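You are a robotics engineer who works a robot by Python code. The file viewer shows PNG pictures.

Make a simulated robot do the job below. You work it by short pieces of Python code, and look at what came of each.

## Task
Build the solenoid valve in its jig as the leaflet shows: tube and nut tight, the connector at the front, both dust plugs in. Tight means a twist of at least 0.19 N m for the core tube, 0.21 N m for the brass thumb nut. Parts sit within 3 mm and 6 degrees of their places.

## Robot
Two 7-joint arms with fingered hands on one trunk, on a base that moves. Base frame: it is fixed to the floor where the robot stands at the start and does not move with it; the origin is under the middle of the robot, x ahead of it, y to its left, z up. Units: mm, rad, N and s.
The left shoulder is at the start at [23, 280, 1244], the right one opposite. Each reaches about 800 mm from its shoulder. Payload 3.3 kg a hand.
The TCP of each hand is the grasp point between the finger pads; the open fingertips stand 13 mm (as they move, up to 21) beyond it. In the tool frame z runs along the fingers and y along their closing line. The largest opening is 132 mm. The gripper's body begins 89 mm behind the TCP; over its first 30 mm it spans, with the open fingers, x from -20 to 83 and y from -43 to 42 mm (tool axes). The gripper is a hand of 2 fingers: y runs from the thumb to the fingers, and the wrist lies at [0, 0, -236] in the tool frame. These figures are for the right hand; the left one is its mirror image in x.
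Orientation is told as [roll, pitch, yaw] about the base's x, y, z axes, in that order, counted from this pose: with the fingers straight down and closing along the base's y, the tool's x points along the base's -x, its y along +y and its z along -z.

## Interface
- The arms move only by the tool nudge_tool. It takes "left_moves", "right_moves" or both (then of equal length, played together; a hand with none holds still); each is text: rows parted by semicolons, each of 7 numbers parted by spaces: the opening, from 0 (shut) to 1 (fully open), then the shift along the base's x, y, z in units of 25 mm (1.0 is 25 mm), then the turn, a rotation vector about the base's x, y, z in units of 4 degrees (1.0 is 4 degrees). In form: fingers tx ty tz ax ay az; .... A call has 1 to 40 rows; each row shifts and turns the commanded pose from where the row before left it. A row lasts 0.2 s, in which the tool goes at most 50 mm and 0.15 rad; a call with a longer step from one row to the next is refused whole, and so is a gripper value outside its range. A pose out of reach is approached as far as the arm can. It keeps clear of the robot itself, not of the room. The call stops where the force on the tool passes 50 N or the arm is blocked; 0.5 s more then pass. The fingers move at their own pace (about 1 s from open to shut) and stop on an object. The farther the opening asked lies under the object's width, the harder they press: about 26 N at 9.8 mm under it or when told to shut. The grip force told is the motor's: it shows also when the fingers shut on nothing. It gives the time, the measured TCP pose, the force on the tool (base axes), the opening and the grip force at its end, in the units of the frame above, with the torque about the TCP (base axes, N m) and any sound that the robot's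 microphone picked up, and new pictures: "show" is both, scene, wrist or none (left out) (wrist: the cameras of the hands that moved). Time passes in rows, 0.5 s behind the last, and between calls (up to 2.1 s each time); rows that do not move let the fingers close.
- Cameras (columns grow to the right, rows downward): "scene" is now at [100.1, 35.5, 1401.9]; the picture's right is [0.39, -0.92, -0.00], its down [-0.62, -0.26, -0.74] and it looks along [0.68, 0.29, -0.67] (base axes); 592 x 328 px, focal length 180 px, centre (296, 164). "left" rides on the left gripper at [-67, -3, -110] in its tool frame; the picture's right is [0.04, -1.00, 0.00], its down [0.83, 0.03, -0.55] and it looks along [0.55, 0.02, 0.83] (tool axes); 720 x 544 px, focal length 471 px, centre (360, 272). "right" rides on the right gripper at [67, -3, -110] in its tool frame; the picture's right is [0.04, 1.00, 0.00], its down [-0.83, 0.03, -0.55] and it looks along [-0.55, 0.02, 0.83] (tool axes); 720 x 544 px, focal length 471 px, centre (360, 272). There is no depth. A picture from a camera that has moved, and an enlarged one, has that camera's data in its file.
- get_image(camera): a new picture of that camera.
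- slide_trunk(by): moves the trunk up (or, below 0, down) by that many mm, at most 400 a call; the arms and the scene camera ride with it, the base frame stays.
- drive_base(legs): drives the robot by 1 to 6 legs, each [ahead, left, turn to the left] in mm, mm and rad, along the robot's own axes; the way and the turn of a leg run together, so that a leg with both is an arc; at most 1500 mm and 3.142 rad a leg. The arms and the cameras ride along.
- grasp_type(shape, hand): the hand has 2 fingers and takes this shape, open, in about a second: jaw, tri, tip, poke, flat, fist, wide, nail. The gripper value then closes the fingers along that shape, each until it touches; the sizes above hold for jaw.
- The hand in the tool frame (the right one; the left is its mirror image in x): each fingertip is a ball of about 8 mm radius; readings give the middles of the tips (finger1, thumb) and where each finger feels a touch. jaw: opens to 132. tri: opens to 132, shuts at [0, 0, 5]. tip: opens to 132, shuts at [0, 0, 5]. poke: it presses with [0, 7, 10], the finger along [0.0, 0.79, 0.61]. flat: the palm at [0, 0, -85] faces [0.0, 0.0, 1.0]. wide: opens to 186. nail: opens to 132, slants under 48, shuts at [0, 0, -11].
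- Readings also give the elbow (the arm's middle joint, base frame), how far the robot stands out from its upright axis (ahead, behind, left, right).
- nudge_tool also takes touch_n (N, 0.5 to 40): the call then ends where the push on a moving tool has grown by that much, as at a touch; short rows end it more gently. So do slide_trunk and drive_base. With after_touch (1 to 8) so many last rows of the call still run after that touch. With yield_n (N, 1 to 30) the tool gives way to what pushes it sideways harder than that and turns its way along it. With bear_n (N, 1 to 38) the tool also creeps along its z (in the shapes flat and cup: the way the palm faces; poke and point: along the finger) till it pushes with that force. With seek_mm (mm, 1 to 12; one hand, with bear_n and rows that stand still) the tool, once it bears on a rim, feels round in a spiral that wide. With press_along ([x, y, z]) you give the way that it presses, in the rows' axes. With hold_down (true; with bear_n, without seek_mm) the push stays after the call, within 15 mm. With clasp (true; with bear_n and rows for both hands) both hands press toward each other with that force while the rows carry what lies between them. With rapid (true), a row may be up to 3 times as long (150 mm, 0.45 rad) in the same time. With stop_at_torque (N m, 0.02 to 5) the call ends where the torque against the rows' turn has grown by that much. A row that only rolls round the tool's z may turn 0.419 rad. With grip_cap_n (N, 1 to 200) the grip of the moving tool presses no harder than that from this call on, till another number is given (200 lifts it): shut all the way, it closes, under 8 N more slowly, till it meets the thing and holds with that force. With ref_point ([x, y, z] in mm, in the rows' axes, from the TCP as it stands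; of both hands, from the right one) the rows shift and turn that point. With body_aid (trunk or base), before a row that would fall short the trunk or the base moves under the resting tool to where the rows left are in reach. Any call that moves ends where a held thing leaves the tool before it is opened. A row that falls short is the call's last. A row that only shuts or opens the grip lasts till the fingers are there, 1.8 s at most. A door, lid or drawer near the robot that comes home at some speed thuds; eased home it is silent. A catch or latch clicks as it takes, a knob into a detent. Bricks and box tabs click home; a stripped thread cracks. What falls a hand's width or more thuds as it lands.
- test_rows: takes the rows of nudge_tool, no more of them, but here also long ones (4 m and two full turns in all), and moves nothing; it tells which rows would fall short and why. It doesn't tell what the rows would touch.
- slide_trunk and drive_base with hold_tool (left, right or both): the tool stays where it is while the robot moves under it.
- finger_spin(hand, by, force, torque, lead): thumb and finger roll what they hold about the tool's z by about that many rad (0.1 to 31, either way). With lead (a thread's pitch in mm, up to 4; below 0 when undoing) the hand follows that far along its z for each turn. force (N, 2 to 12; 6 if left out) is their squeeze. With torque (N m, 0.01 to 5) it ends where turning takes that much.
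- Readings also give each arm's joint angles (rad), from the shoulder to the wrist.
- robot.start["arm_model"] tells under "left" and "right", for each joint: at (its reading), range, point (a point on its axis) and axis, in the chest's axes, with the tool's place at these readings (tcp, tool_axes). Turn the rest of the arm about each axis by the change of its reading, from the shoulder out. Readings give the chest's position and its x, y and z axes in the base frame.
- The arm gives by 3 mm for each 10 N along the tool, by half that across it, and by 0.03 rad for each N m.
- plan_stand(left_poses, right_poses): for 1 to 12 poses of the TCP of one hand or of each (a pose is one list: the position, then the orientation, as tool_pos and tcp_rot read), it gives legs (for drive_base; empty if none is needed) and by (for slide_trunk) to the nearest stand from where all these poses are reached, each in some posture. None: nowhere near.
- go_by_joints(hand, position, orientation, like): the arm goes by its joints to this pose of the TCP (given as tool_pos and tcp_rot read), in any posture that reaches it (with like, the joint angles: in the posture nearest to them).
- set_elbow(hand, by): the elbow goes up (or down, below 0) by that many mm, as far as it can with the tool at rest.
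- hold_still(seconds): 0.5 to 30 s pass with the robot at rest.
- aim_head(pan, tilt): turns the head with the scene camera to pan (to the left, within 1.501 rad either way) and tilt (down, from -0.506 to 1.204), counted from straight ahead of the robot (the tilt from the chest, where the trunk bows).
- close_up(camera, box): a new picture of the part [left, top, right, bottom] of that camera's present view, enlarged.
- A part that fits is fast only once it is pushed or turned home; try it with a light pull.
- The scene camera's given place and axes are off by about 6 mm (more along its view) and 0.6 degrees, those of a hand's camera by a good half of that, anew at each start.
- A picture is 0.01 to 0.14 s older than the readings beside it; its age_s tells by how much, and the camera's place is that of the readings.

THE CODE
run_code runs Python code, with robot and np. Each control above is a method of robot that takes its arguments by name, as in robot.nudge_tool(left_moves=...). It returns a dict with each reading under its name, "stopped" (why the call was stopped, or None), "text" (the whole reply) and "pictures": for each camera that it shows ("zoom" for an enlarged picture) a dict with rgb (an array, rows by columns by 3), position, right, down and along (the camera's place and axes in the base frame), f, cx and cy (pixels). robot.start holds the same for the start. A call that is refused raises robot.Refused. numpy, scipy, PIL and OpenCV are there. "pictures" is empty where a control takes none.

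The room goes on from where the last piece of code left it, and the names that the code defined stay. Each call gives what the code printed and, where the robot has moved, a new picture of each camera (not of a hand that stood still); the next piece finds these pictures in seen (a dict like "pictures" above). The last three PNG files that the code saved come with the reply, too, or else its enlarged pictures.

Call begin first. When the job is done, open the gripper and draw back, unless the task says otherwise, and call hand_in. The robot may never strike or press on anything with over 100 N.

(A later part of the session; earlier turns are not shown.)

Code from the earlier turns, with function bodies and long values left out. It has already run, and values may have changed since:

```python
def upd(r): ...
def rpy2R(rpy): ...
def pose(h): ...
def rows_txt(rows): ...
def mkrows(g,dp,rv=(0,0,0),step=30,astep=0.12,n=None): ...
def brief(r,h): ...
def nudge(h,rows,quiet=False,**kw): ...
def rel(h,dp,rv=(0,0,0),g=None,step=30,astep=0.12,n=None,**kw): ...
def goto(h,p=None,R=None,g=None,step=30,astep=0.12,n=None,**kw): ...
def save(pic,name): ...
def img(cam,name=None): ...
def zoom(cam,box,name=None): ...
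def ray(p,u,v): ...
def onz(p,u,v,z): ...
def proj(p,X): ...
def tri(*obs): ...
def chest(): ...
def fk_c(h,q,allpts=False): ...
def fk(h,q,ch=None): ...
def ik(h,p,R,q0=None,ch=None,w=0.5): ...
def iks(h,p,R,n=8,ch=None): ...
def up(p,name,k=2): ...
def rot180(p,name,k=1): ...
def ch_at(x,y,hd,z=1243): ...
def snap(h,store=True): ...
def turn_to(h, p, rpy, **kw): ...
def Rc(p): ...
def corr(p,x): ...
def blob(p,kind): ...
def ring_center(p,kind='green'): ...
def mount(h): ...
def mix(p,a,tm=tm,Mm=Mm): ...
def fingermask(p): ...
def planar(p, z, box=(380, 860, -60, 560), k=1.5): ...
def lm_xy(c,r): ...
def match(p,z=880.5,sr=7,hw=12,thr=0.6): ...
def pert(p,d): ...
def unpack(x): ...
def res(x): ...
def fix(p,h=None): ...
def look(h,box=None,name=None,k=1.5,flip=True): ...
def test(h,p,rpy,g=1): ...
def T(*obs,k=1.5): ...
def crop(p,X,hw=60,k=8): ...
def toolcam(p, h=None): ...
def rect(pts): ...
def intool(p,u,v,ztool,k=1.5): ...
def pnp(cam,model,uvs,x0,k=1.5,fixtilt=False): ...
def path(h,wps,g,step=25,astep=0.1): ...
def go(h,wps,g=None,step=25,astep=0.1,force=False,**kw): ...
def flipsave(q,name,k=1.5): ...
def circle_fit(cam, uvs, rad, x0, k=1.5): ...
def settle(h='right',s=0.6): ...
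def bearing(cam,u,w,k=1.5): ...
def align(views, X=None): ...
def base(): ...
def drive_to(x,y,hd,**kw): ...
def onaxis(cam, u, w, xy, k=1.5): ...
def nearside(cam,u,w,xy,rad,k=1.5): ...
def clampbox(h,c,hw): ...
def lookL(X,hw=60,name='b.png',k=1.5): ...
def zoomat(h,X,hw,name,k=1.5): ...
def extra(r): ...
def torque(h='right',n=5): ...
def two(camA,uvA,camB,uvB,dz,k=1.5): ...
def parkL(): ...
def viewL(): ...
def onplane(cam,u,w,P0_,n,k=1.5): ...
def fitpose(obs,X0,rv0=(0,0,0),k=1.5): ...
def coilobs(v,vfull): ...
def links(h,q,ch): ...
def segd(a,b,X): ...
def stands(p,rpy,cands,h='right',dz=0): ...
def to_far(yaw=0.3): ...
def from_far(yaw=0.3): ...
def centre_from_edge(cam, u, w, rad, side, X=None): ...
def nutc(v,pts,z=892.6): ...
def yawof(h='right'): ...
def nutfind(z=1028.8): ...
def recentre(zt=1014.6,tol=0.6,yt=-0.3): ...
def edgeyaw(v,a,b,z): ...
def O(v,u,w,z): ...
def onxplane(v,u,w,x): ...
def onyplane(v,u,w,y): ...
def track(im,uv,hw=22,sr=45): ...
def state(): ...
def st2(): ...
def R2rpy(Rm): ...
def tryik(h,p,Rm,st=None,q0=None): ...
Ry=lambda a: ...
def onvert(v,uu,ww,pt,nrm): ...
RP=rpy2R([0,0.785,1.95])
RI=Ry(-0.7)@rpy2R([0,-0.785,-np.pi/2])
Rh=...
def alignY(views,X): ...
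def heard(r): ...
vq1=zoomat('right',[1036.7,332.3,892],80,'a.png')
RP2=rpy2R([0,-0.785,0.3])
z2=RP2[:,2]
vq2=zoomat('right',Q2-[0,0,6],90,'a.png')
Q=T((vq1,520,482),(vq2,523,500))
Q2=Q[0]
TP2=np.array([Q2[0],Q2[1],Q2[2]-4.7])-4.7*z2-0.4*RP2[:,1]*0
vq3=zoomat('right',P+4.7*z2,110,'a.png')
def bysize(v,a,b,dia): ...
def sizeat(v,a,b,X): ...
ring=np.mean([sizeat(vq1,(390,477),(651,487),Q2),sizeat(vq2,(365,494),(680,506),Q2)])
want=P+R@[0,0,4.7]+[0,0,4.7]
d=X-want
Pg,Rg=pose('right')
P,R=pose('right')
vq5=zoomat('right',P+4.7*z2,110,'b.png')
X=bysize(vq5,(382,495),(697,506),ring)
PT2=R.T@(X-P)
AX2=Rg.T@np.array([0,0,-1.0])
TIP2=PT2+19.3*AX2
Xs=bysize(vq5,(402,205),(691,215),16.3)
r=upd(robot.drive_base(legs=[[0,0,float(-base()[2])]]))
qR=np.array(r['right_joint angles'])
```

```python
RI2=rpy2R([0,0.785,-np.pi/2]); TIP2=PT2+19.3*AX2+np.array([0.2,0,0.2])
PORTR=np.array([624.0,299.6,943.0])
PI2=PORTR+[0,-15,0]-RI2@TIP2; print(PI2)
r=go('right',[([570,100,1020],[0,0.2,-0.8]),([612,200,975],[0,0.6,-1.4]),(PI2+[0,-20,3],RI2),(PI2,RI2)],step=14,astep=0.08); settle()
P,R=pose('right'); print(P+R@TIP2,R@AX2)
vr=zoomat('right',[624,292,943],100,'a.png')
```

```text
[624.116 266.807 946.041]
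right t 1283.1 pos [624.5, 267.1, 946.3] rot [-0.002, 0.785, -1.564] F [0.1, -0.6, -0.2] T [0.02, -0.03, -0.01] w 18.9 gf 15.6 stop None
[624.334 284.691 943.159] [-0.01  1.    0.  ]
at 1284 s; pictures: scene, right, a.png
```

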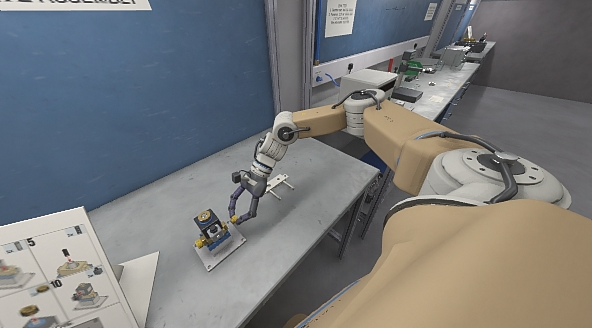

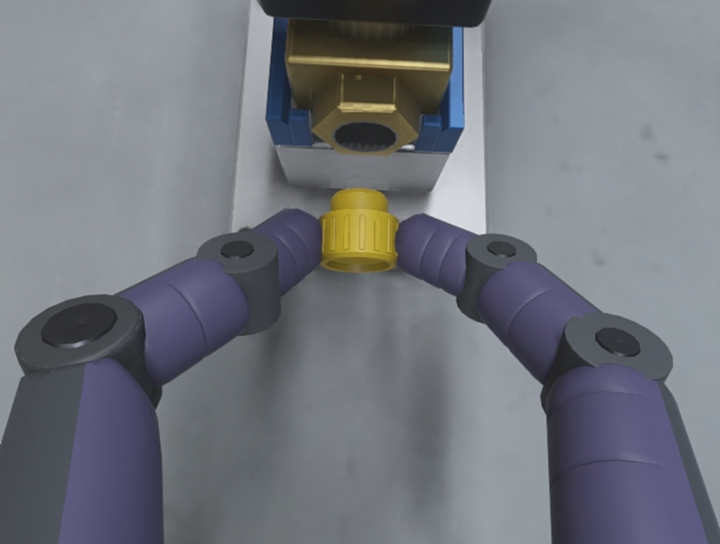

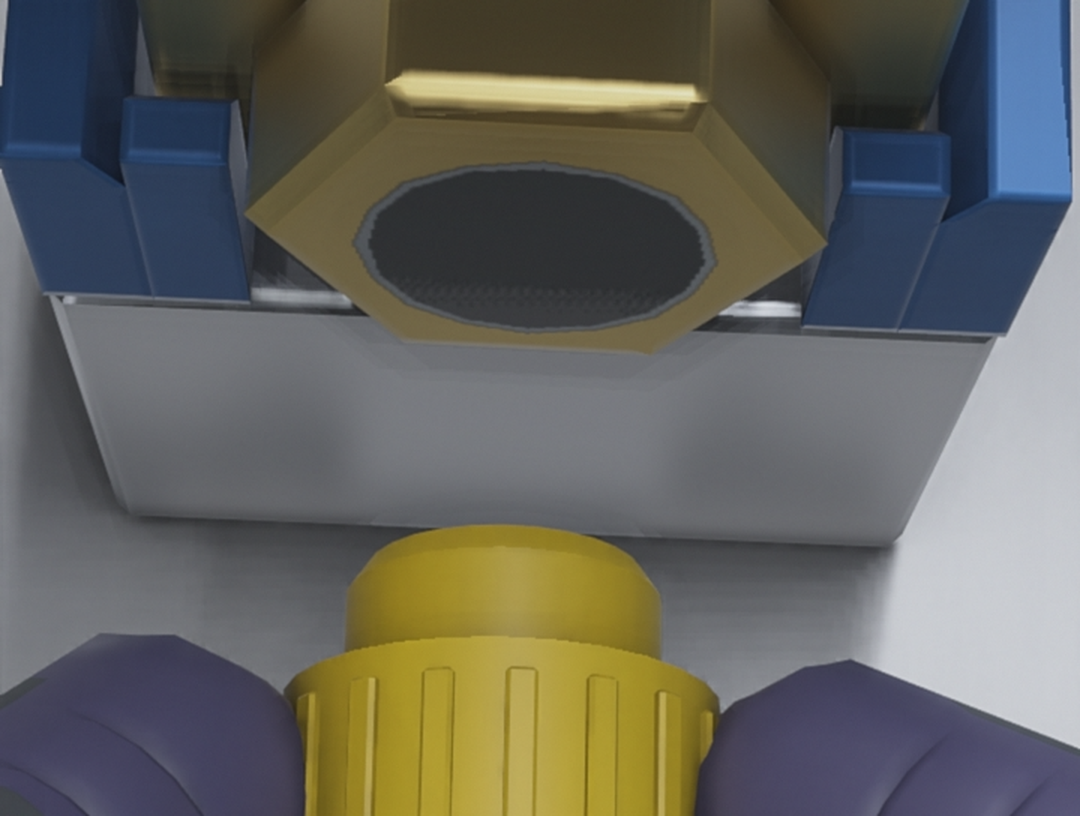

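```python
Xp=bysize(vr,(353,243),(718,261),18.84); Xs=bysize(vr,(347,615),(661,627),16.3); print(Xp,Xs,Xp-Xs)
d=Xp-Xs
r=rel('right',[d[0],12,np.clip(d[2],-1.5,1.5)*0.7],[0,0,-0.004],n=5,touch_n=2); settle()
P,R=pose('right'); print(P+R@TIP2,R@AX2)
vr=zoomat('right',[624,296,943],80,'a.png')
```

```text
[623.137 299.852 944.788] [622.411 281.423 940.238] [ 0.726 18.429  4.55 ]
right t 1285.1 pos [625.2, 279.5, 944.7] rot [-0.005, 0.783, -1.571] F [-0.4, 0.9, -0.5] T [-0.02, 0.0, -0.02] w 18.9 gf 15.4 stop None
[625.114 297.086 941.924] [-0.005  1.    -0.002]
at 1286 s; pictures: scene, right, a.png
```

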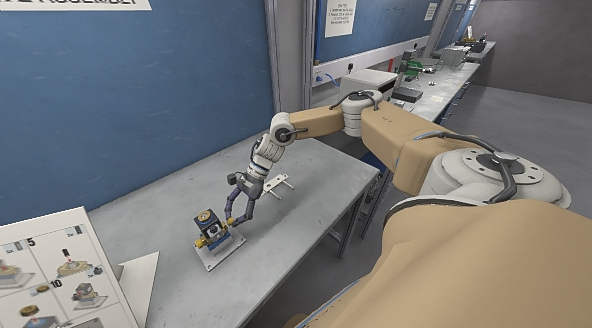

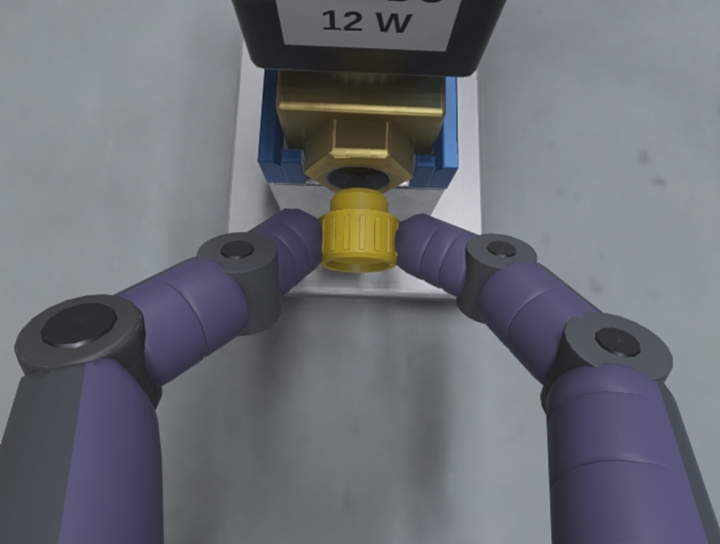

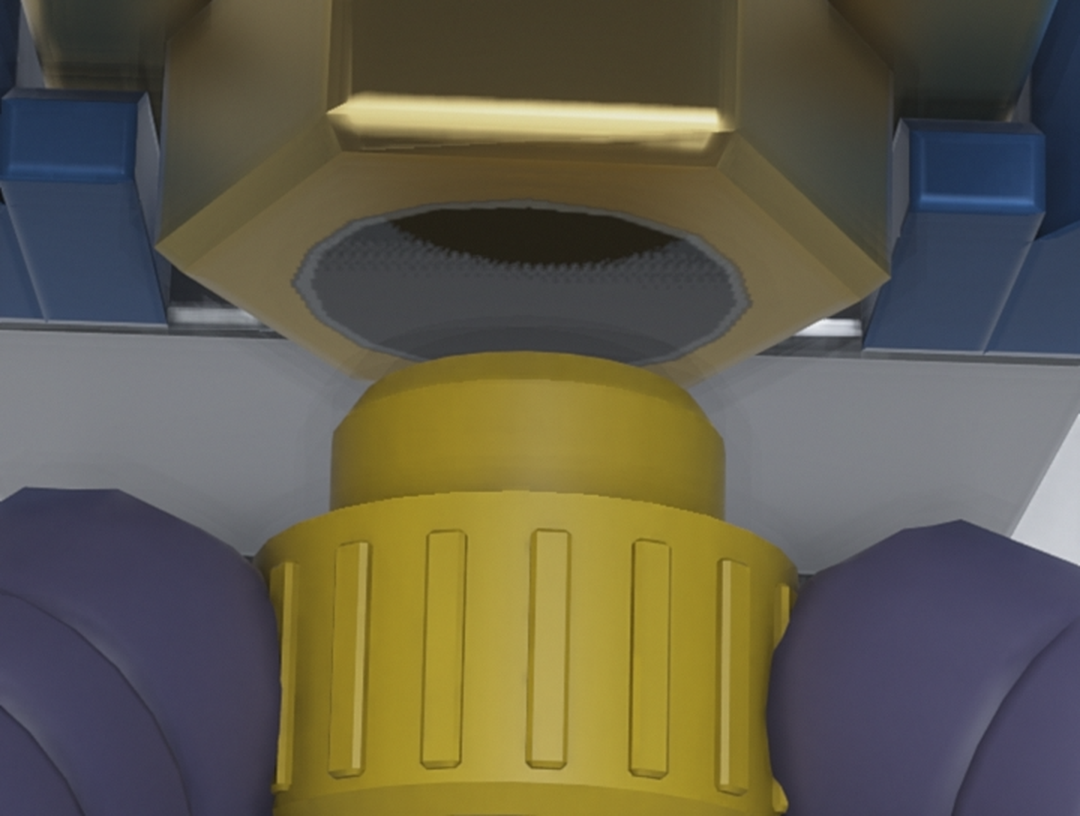

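```python
d=alignY([(vr,(528,477),(522.5,293))],PORTR); print(d)
r=rel('right',[d[0],1.0,1.3],n=2); settle(); P,R=pose('right'); print(P+R@TIP2)
vr=zoomat('right',[624,296,943],80,'a.png')
r=rel('right',[0,6,0],n=6,touch_n=2.5,grip_cap_n=20); P,R=pose('right'); print(P+R@TIP2)
for i in range(12):
    r=nudge('right',mkrows(0,np.array([0,1.0,0]),np.zeros(3),30,0.1,1),quiet=True); h1=heard(r)
    r=settle(s=1.0); f=np.array(r['right_mean force']); P,R=pose('right'); print(i,(P+R@TIP2).round(1),f.round(1),h1+heard(r))
    if f[1]<-8 or h1 or heard(r): break
vr=zoomat('right',[624,296,943],80,'b.png')
```

```text
offsets [-0.51] [[1.   0.01]]
[-0.511 -0.004]
right t 1286.6 pos [626.4, 280.3, 948.7] rot [-0.005, 0.783, -1.573] F [-0.7, -0.5, -0.5] T [0.04, 0.04, -0.01] w 18.9 gf 15.1 stop None
[626.05  297.787 945.224]
right t 1288.7 pos [624.8, 285.8, 947.3] rot [-0.007, 0.783, -1.573] F [-1.5, -1.8, 0.6] T [-0.03, 0.02, -0.01] w 18.3 gf 19.5 stop None
[624.62  303.586 944.224]
0 [624.2 303.9 945.9] [-0.1 -2.6 -0. ] []
1 [625.3 304.4 945. ] [-0.3 -2.8  0. ] []
2 [625.4 304.7 945.2] [-0.7 -3.6 -0.8] []
3 [625.9 306.3 945.2] [-0.1 -4.3  0.3] []
4 [624.7 306.2 945.9] [-0.2 -5.1  0.5] []
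5 [624.4 307.4 945.2] [-0.1 -6.5  0.9] []
6 [624.3 307.4 945.2] [-0.2 -6.7  1.2] []
7 [624.4 307.5 945.2] [-1.  -8.3  1.7] []
at 1300 s; pictures: scene, right, a.png, b.png
```

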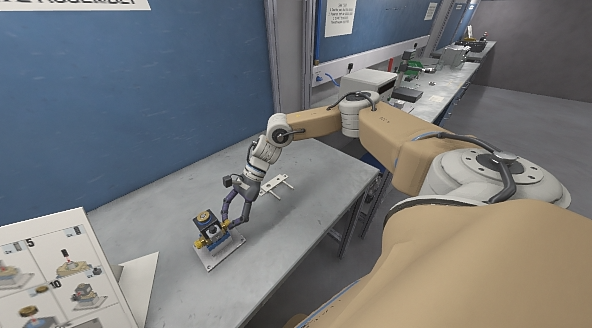

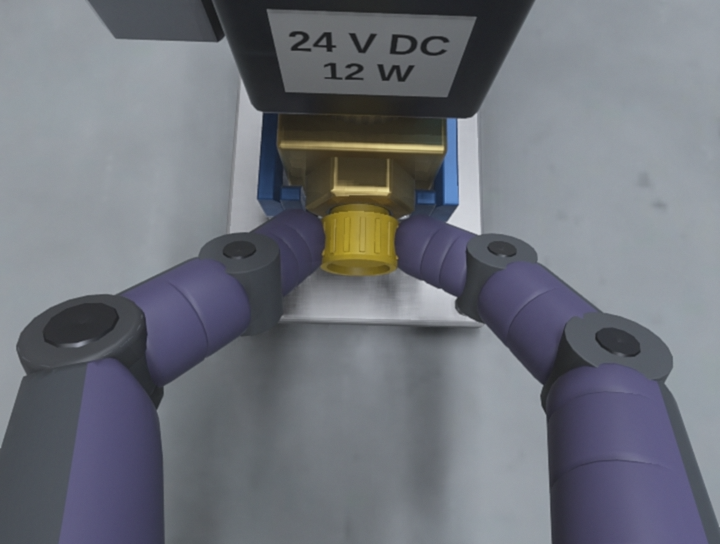

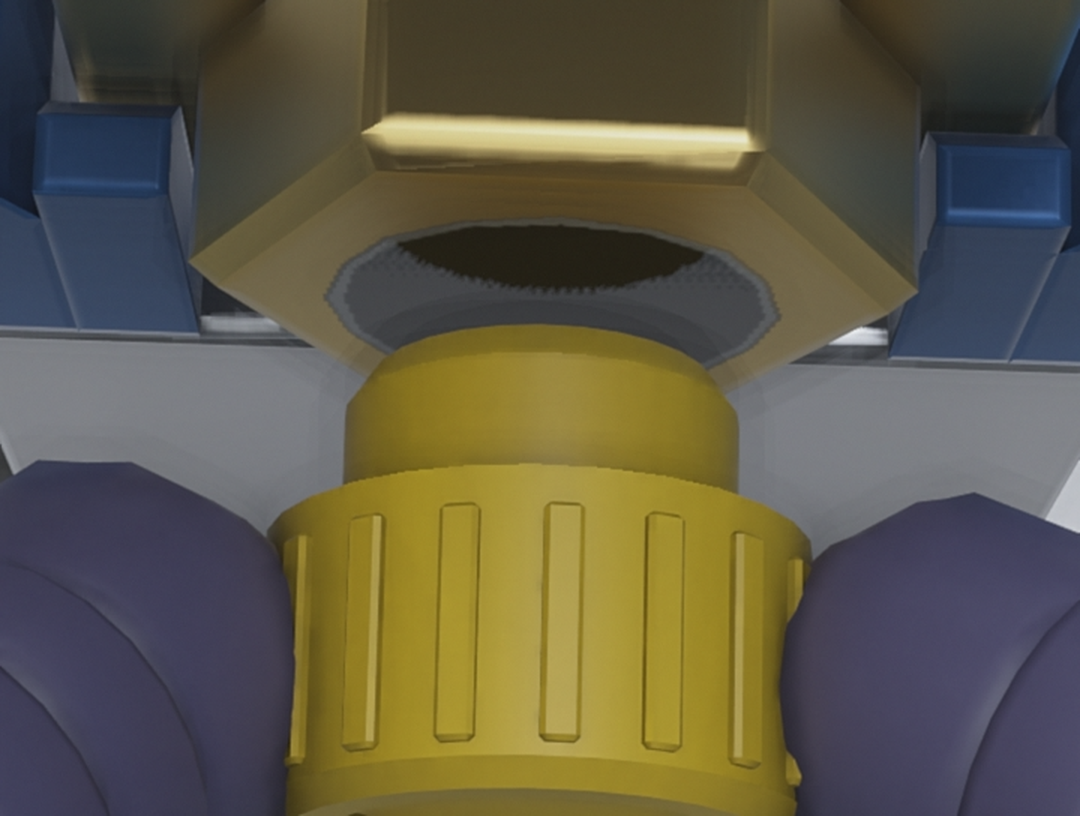

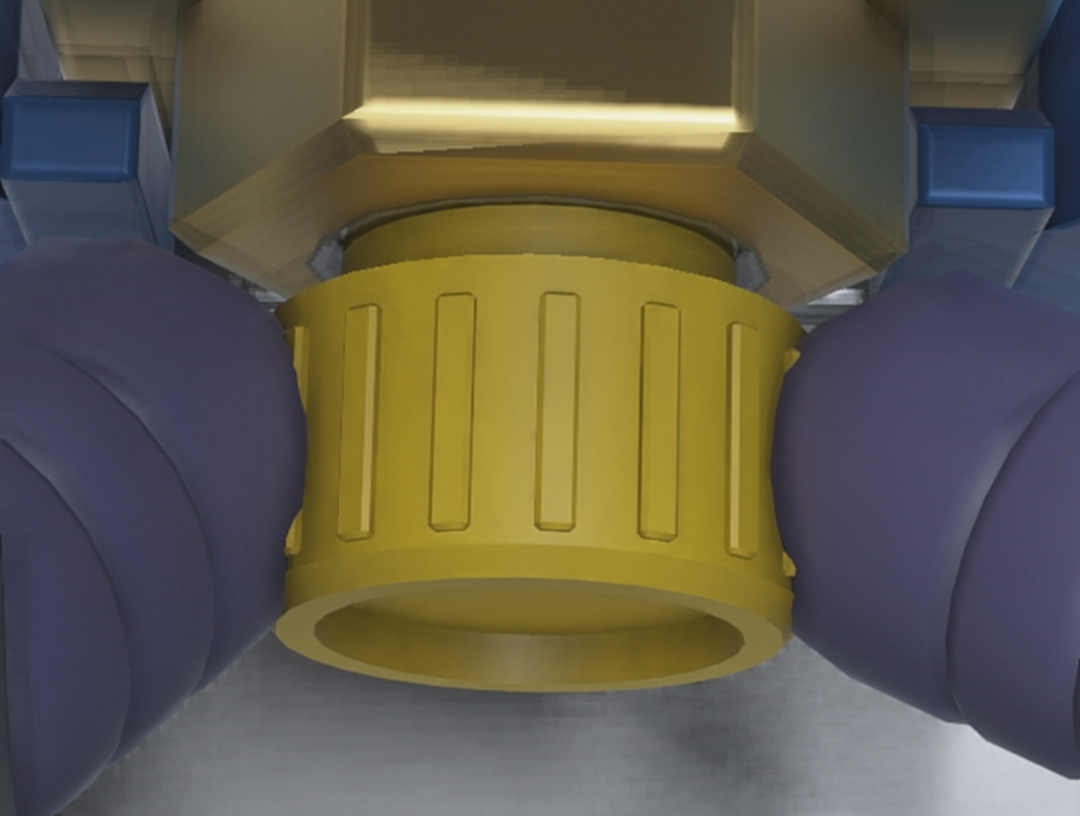

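```python
for i,dd in enumerate([[0,0.2,-0.8],[0,0.8,0],[0,0.8,0],[0,0.8,0],[0,0.8,0]]):
    r=nudge('right',mkrows(0,np.array(dd,float),np.zeros(3),30,0.1,1),quiet=True); h1=heard(r)
    r=settle(s=1.0); f=np.array(r['right_mean force']); P,R=pose('right'); print(i,(P+R@TIP2).round(1),f.round(1),h1+heard(r))
    if f[1]<-11 or h1 or heard(r): break
vr=zoomat('right',[624,296,943],80,'b.png')
```

```text
0 [624.3 307.6 945.2] [ -0.2 -10.    1.8] []
1 [624.6 307.8 944.9] [ -1.4 -11.3   3.8] []
at 1302 s; pictures: scene, b.png
```

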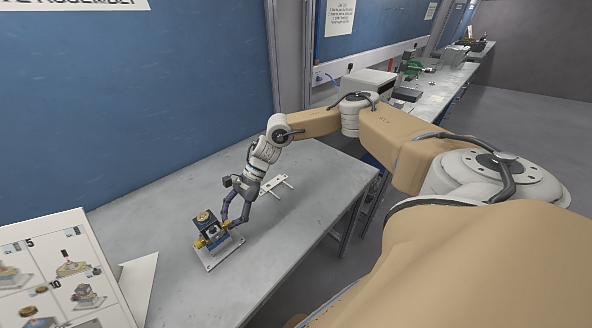

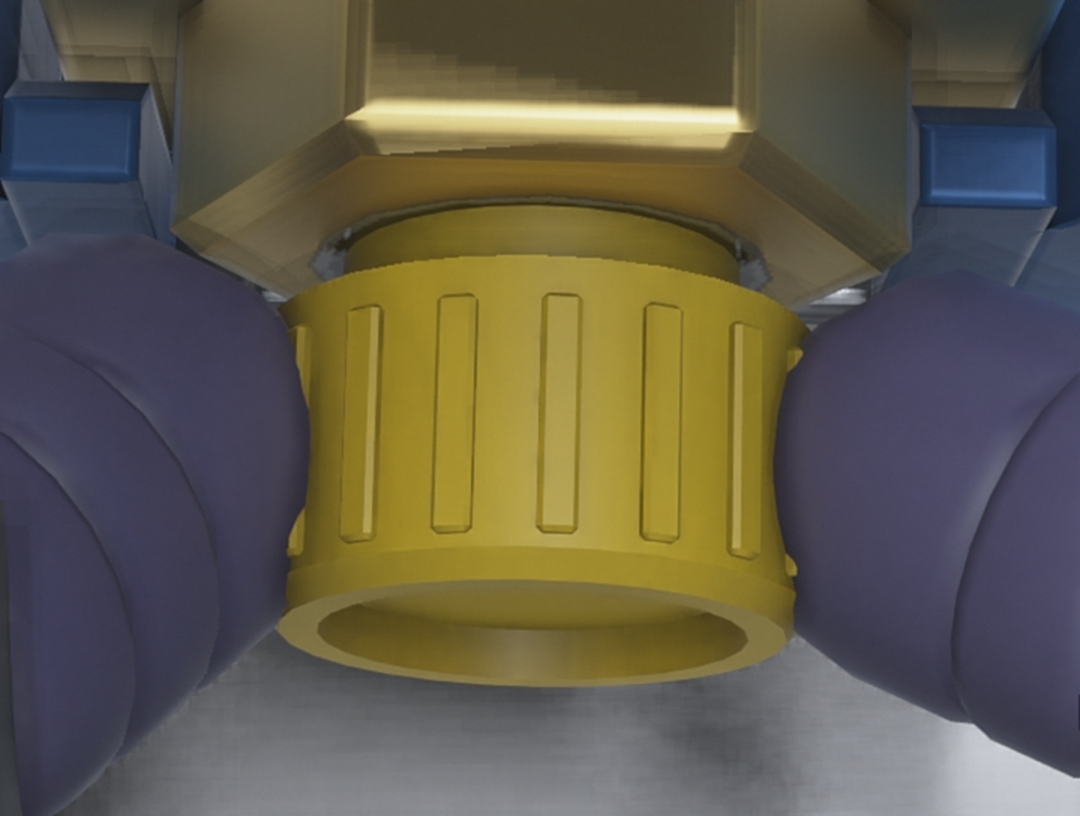

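```python
r=settle(); print(r['right_fingertips'],r.get('right_touch'),r['right_mean force'],r['right_wrist_torque'])
P,R=pose('right'); print([ (P+R@np.array(t_)).round(1) for t_ in r['right_fingertips']],[ (P+R@np.array(t_)).round(1) for t_ in r['right_touch']])
f=np.array(r['right_mean force'])
for i in range(8):
    r=nudge('right',mkrows(0,np.array([0,-1.0,0.4 if f[2]>1 else 0]),np.zeros(3),30,0.1,1),quiet=True); h1=heard(r)
    r=settle(s=1.0); f=np.array(r['right_mean force']); P,R=pose('right'); print(i,(P+R@TIP2).round(1),f.round(1),r.get('right_touch'),h1+heard(r))
    if f[1]>-2: break
vr=zoomat('right',[624,296,943],80,'a.png')
r=nudge('right',[[0.3,0,0,0,0,0,0]]); settle()
vr=zoomat('right',[624,296,943],80,'b.png')
```

```text
[[0.6, 14.9, 3.8], [0.3, -17.3, 4.1]] [[1.4, 10.9, 7.5], [-1.3, -12.4, 4.7]] [-1.39, -11.61, 3.63] [-0.02, 0.0, -0.09]
[array([639.6, 293. , 945.7]), array([607.4, 293.2, 945.3])] [array([635.6, 296.2, 943.6]), array([612.3, 292.4, 943.8])]
0 [624.5 307.7 945. ] [-0.9 -9.   1.8] [[-0.2, 11.3, 6.6], [-0.9, -12.4, 4.6]] []
1 [624.3 307.6 945.1] [-0.2 -7.3 -0.2] [[-0.3, 11.4, 5.5], [-0.9, -10.9, 5.1]] []
2 [624.4 307.6 945.1] [-0.3 -5.5  1.1] [[0.5, 11.2, 5.5], [-0.4, -12.2, 5.4]] []
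3 [624.3 307.4 945.3] [-0.  -3.1 -1. ] [[0.3, 11.1, 5.4], [-1.5, -11.8, 4.9]] []
4 [624.3 307.4 945.3] [-0.2 -3.1 -0.8] [[0.6, 11.2, 6.2], [-1.0, -11.3, 4.6]] []
5 [624.1 307.2 945.5] [ 0.5 -0.6 -1.6] [[-0.6, 11.0, 5.4], [-1.3, -11.0, 5.0]] []
right t 1312.4 pos [625.9, 289.0, 948.9] rot [-0.004, 0.783, -1.572] F [-0.2, -0.4, -0.2] T [0.0, -0.03, -0.02] w 40.5 gf 0.1 stop None
at 1313 s; pictures: scene, right, a.png, b.png
```

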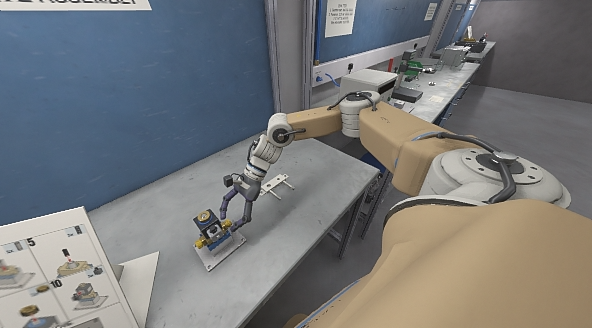

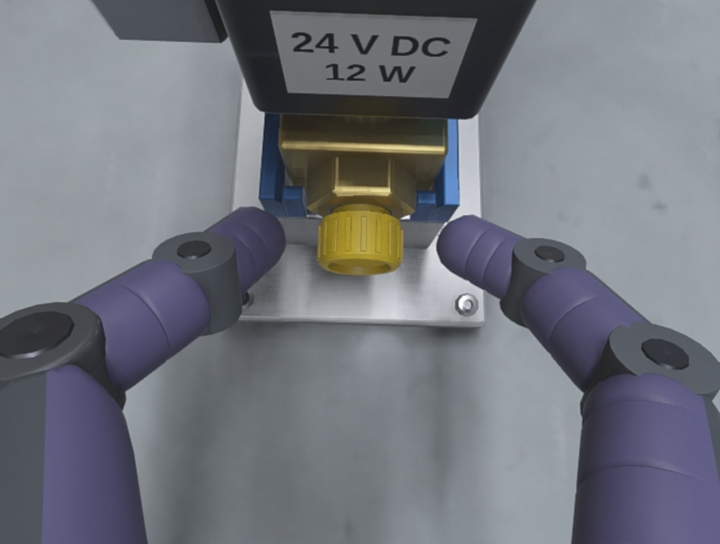

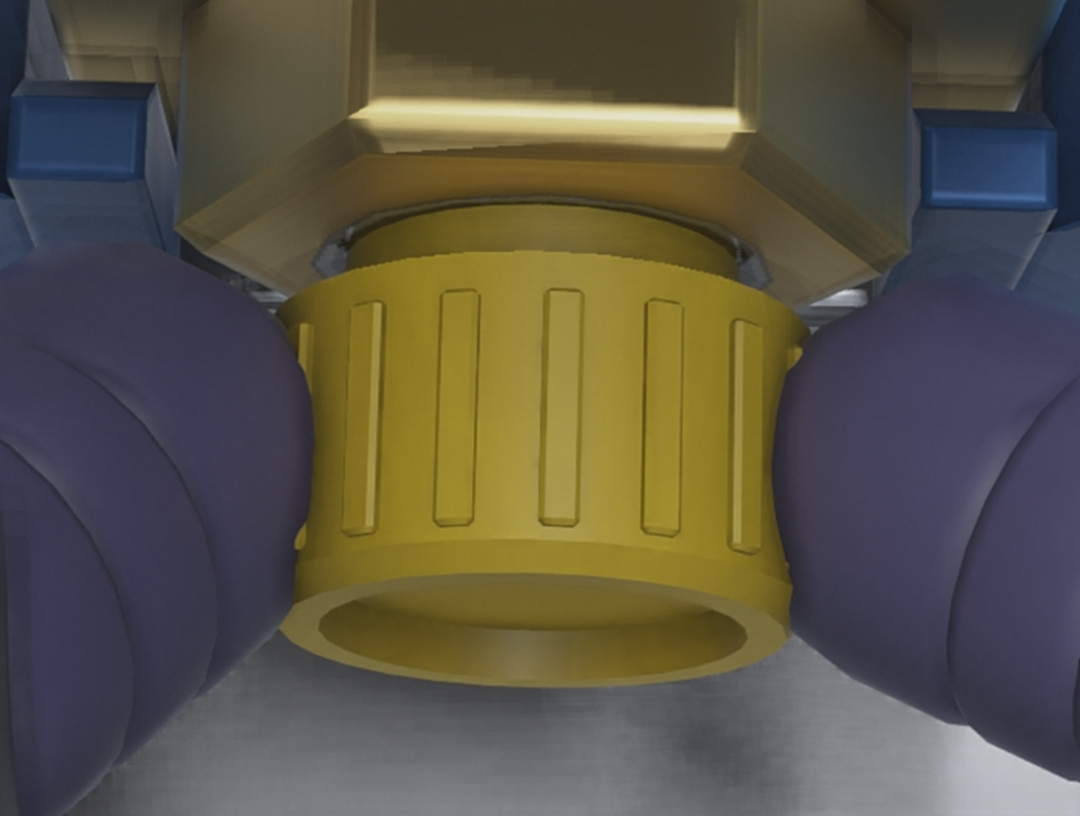

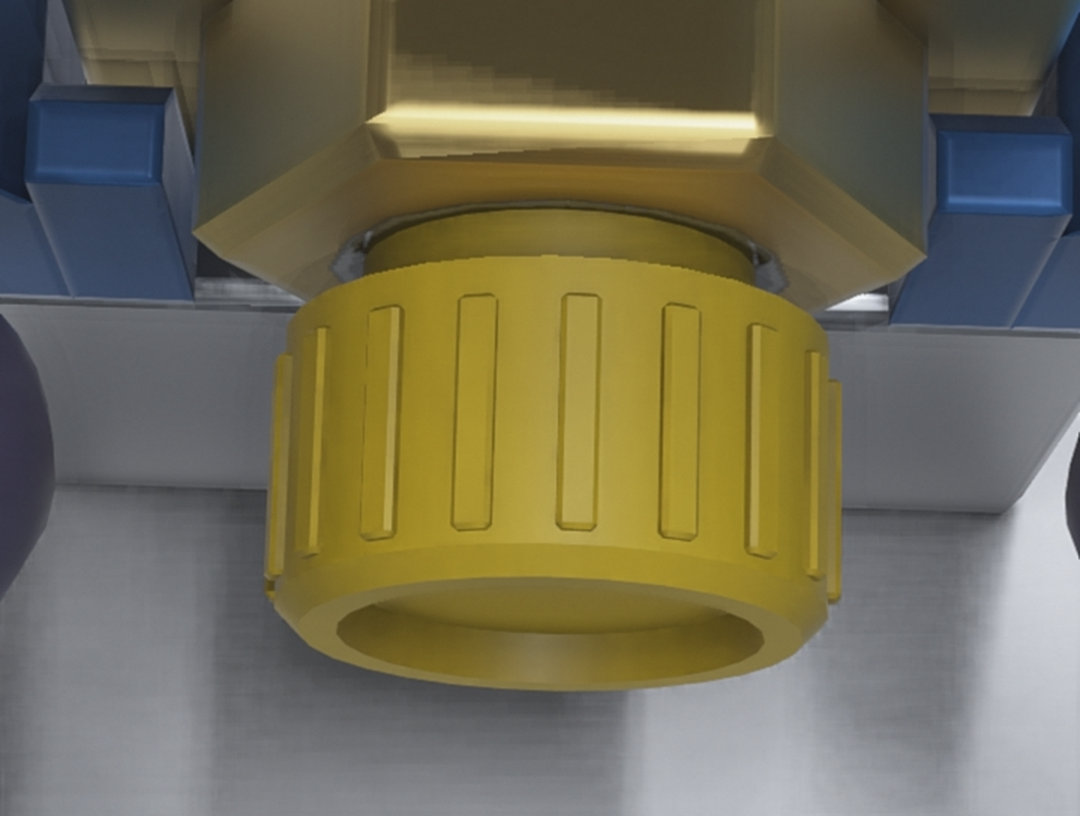

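```python
r=rel('right',[0,-20,0],step=7); 
r=nudge('right',[[0.0,0,0,0,0,0,0]],grip_cap_n=10); settle()
vr=zoomat('right',[624,285,943],100,'a.png')
r=rel('right',[0,10,0],n=10,touch_n=2.5); print(heard(r))
for i in range(12):
    r=nudge('right',mkrows(0,np.array([0,0.8,0]),np.zeros(3),30,0.1,1),quiet=True); h1=heard(r)
    r=settle(s=1.0); f=np.array(r['right_mean force']); P,R=pose('right'); print(i,P,f.round(1),h1+heard(r))
    if f[1]<-10.5 or h1 or heard(r): break
vr=zoomat('right',[624,292,943],90,'b.png')
```

```text
right t 1313.9 pos [624.8, 269.2, 948.3] rot [-0.005, 0.786, -1.572] F [0.2, 0.1, 0.2] T [0.0, 0.02, -0.03] w 40.7 gf 0.0 stop None
right t 1316.0 pos [624.9, 269.3, 948.3] rot [-0.005, 0.784, -1.573] F [0.1, 0.3, 0.3] T [0.0, 0.02, -0.01] w 0.0 gf 10.1 stop None
right t 1318.6 pos [625.6, 273.5, 948.3] rot [-0.003, 0.784, -1.571] F [0.1, -0.9, 0.7] T [-0.01, 0.02, 0.01] w 0.0 gf 10.2 stop stopped in row 8 (right hand): the force on the tool changed by as much as was asked; the commanded pose now lies on the row's line, as far along as the tool got
[]
0 [625.4 273.6 947.9] [ 0.  -2.3 -0.3] []
1 [625.6 273.7 948.1] [-0.7 -3.7 -0.2] []
2 [625.  273.6 947.2] [-0.2 -4.9 -0. ] []
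3 [625.  274.4 948.2] [-1.  -4.8 -0.1] []
4 [625.  274.5 948.2] [-1.2 -4.8 -0. ] []
5 [624.6 275.7 948.5] [-0.1 -4.5  0.2] ['heard: snap']
at 1328 s; pictures: scene, right, a.png, b.png
```

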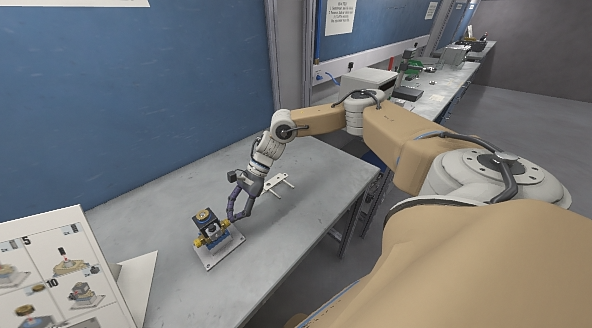

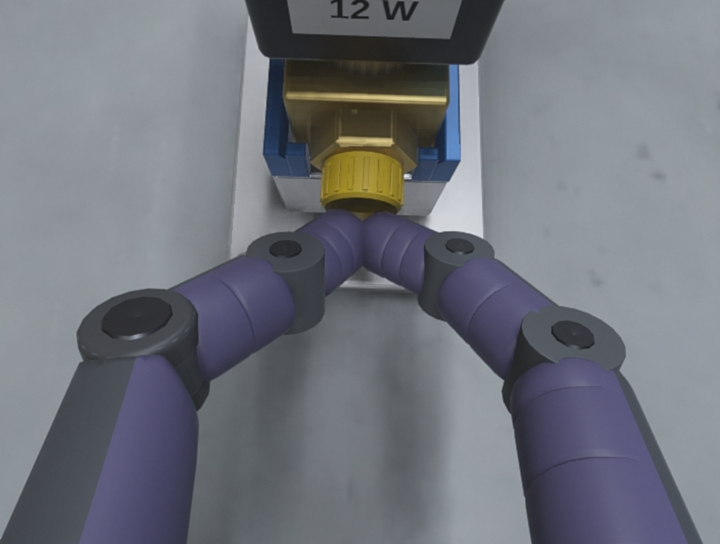

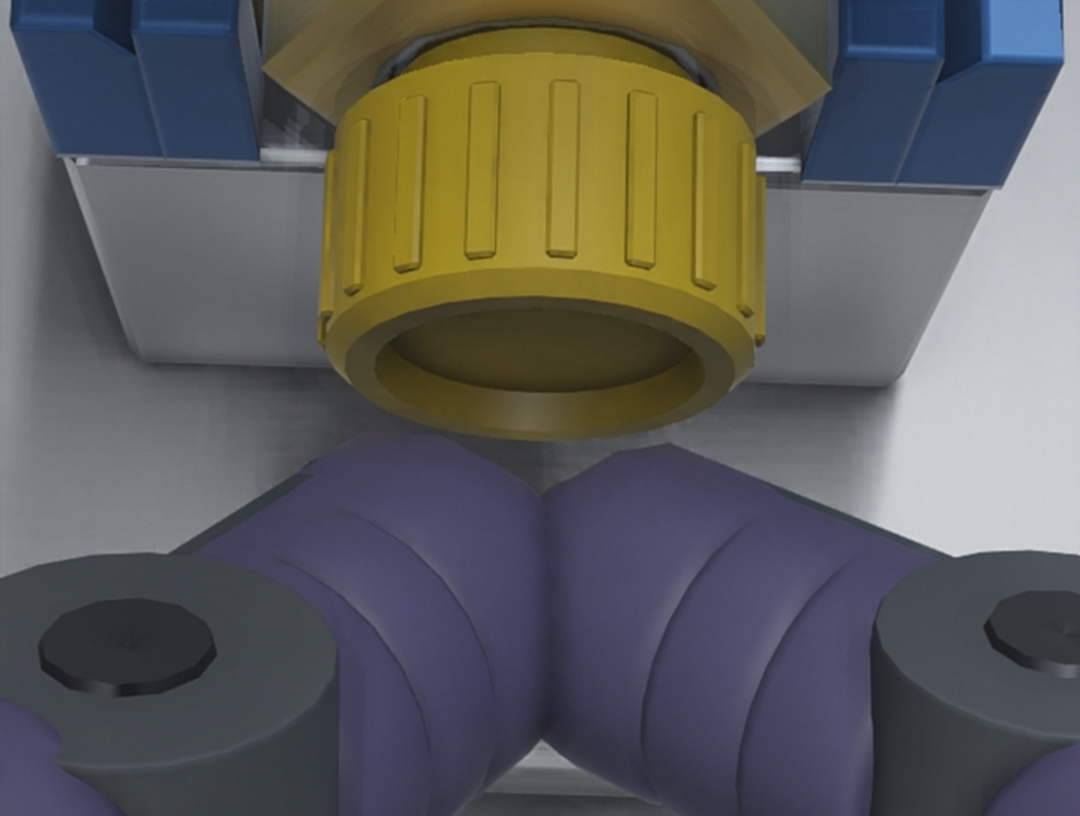

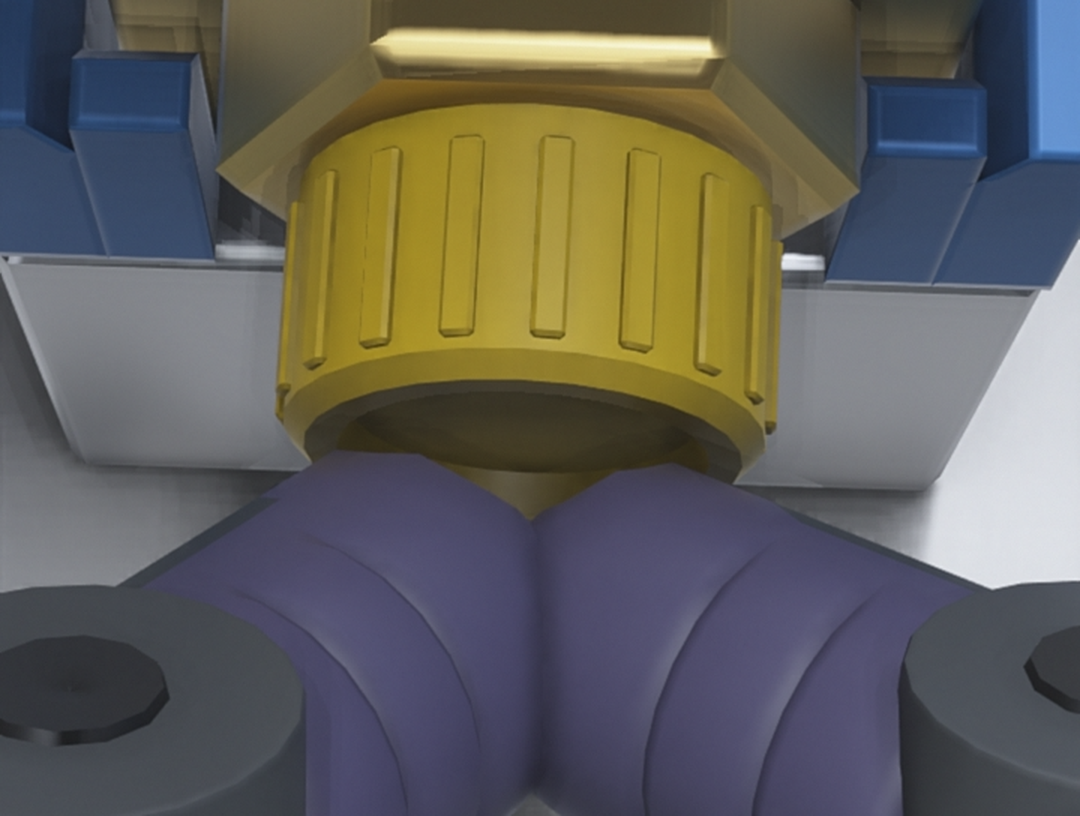

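```python
for i in range(4):
    r=nudge('right',mkrows(0,np.array([0,0.8,0]),np.zeros(3),30,0.1,1),quiet=True); h1=heard(r)
    r=settle(s=1.0); f=np.array(r['right_mean force']); P,R=pose('right'); print(i,P,f.round(1),h1+heard(r))
    if f[1]<-7.5: break
r=rel('right',[0,-30,5],n=8)
r=go('right',[([612,200,985],[0,0.6,-1.4]),([590,190,1050],[0,0.2,-0.8]),([600,230,1075],[0,0,0])],g=0.8,step=14,astep=0.1)
r=go('right',[([640,337,1075],[0,0.35,0])],g=0.8,step=14,astep=0.08); settle()
vtop=zoomat('right',[615,337,965],150,'a.png'); print(vtop['position'])
r=go('right',[([560,337,1075],[0,0.0,0]),([520,330,1000],[0,-0.15,0.15])],g=0.9,step=12,astep=0.08); settle()
vfr=zoomat('right',[615,337,970],170,'b.png'); print(vfr['position'])
```

```text
0 [624.6 275.7 948.6] [-0.2 -4.5 -0.2] []
1 [624.9 276.1 948.6] [-1.5 -5.6 -0. ] []
2 [624.8 276.8 947.2] [-0.3 -8.1  0.1] []
right t 1333.8 pos [625.3, 249.9, 953.6] rot [-0.003, 0.786, -1.572] F [-0.5, -0.2, 0.1] T [0.02, -0.01, -0.03] w 0.0 gf 10.0 stop None
right t 1338.8 pos [599.4, 231.2, 1074.8] rot [-0.004, -0.004, 0.0] F [-0.4, -0.5, 0.0] T [-0.02, 0.02, 0.01] w 103.5 gf 0.2 stop None
NOT MOVED: right hand would fall short: row 7, 8, 9 (row 7: joint 3 at its end (1 is at the shoulder); short by 6.0 mm and 0.017 rad; the last pose is in reach with the trunk moved by 100.0 mm; with body_aid the robot looks for a place from which the rows are in reach)
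right fingertips at the last pose, as now bent (base frame): [[638.0, 398.0, 1070.0], [638.0, 276.0, 1070.0]]
[ 533.241  228.851 1180.903]
right t 1344.0 pos [519.6, 331.0, 1000.2] rot [0.003, -0.145, 0.153] F [-0.7, -0.3, 0.1] T [0.02, 0.0, -0.02] w 117.6 gf 0.1 stop None
[ 442.04   314.916 1095.251]
at 1345 s; pictures: scene, right, a.png, b.png
```

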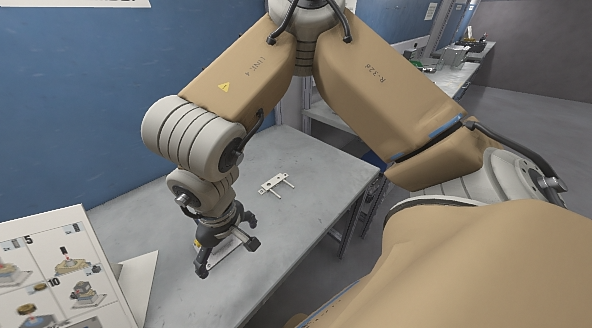

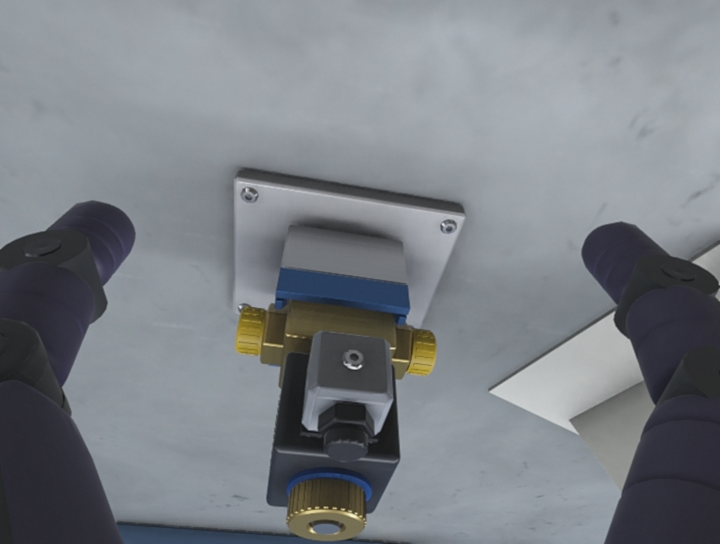

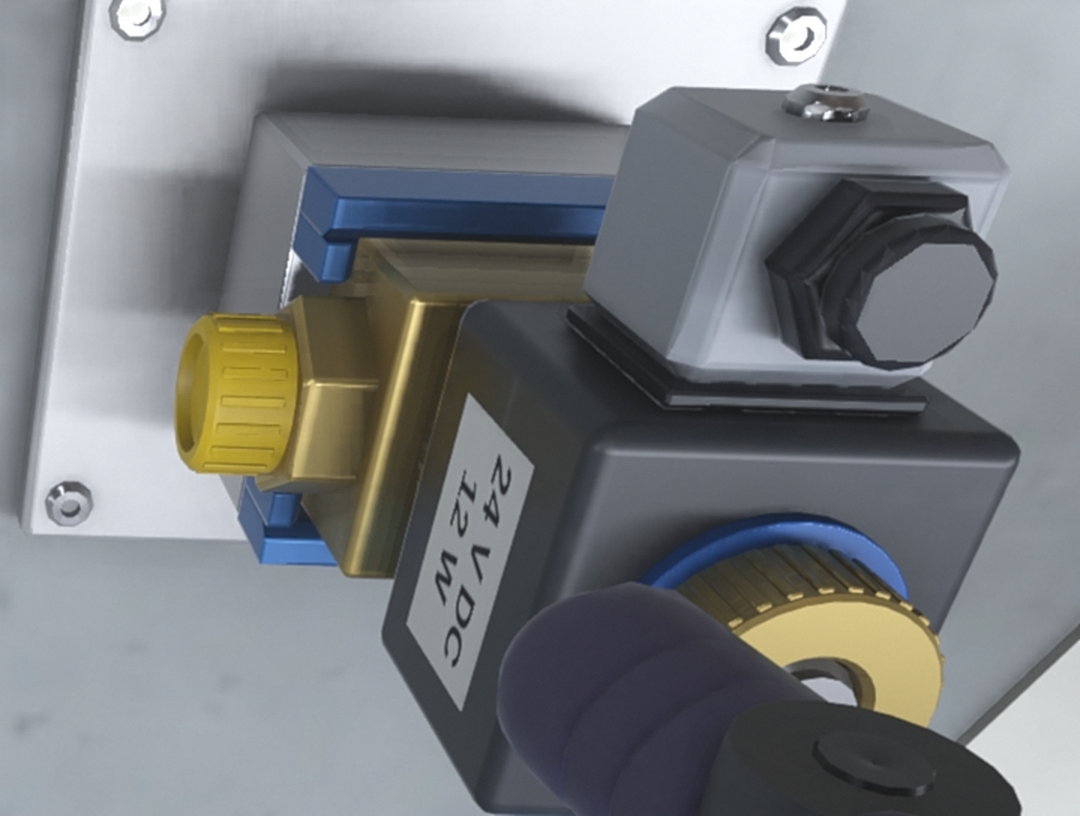

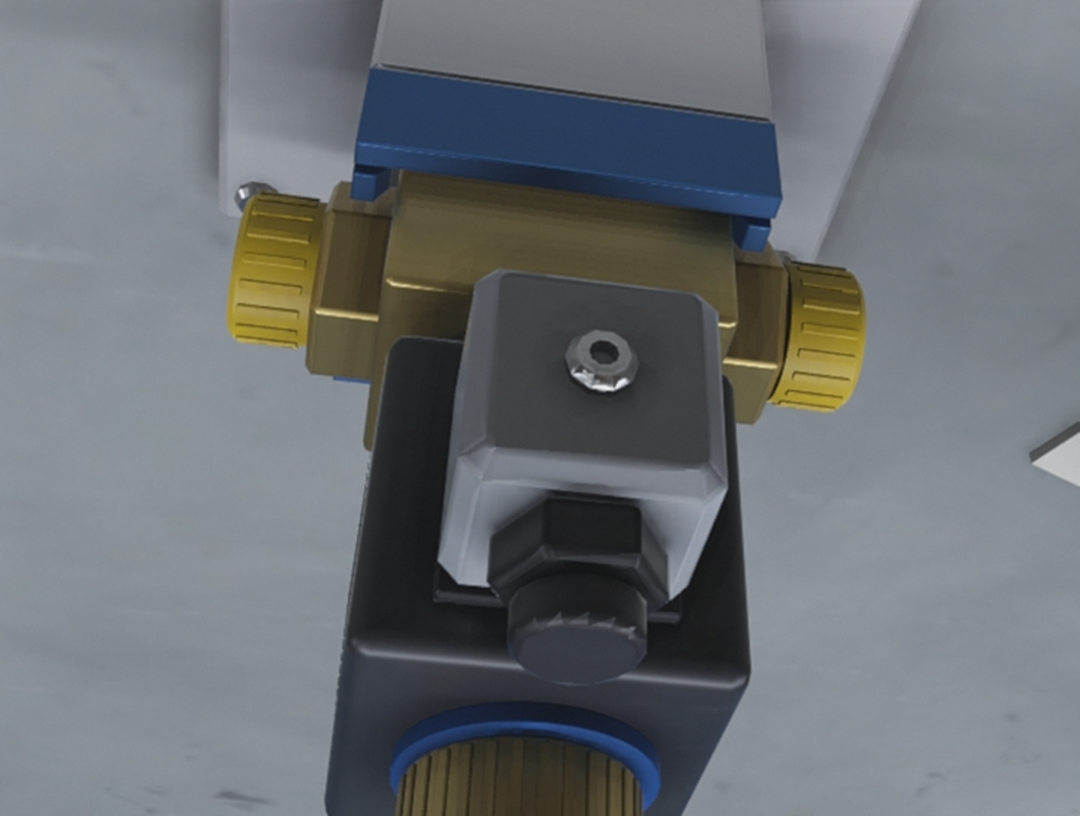

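```python
r=go('right',[([530,320,1070],[0,0,0.15]),([545,290,1075],[0,0,1.8]),([590,280,1075],[0,0,2.9]),([645,325,1065],[0,0,3.9])],g=0.3,step=16,astep=0.14)
r=go('left',[([520,560,1090],[0,0.15,2.7]),([512,500,1000],[0,0.48,2.25]),([520,455,960],RP)],g=0.2,step=16,astep=0.08)
if r is not None:
    r=go('left',[([540,440,965],Rh),([560,430,960],RI),([621,412,946],RI)],g=0.0,step=12,astep=0.08,grip_cap_n=10); settle()
    print(pose('left')[0])
    vr=zoomat('right',[624,384,942],80,'a.png')
    vl=lookL([624,390,942],120,'b.png')
```

```text
right t 1351.8 pos [646.6, 324.0, 1064.5] rot [-0.003, -0.003, -2.383] F [0.1, 0.8, -0.7] T [-0.02, 0.02, 0.02] w 39.3 gf 0.1 stop None
left t 1356.8 pos [521.0, 454.4, 960.1] rot [-0.007, 0.783, 1.945] F [-0.4, -0.1, -0.4] T [0.02, 0.01, -0.02] w 26.9 gf 0.0 stop None
left t 1364.5 pos [620.3, 409.9, 946.2] rot [0.875, -0.57, -2.145] F [-0.7, -0.3, 0.7] T [0.03, 0.03, 0.01] w 0.1 gf 10.2 stop None
[620.  410.  946.4]
at 1365 s; pictures: scene, right, left, a.png, b.png
```

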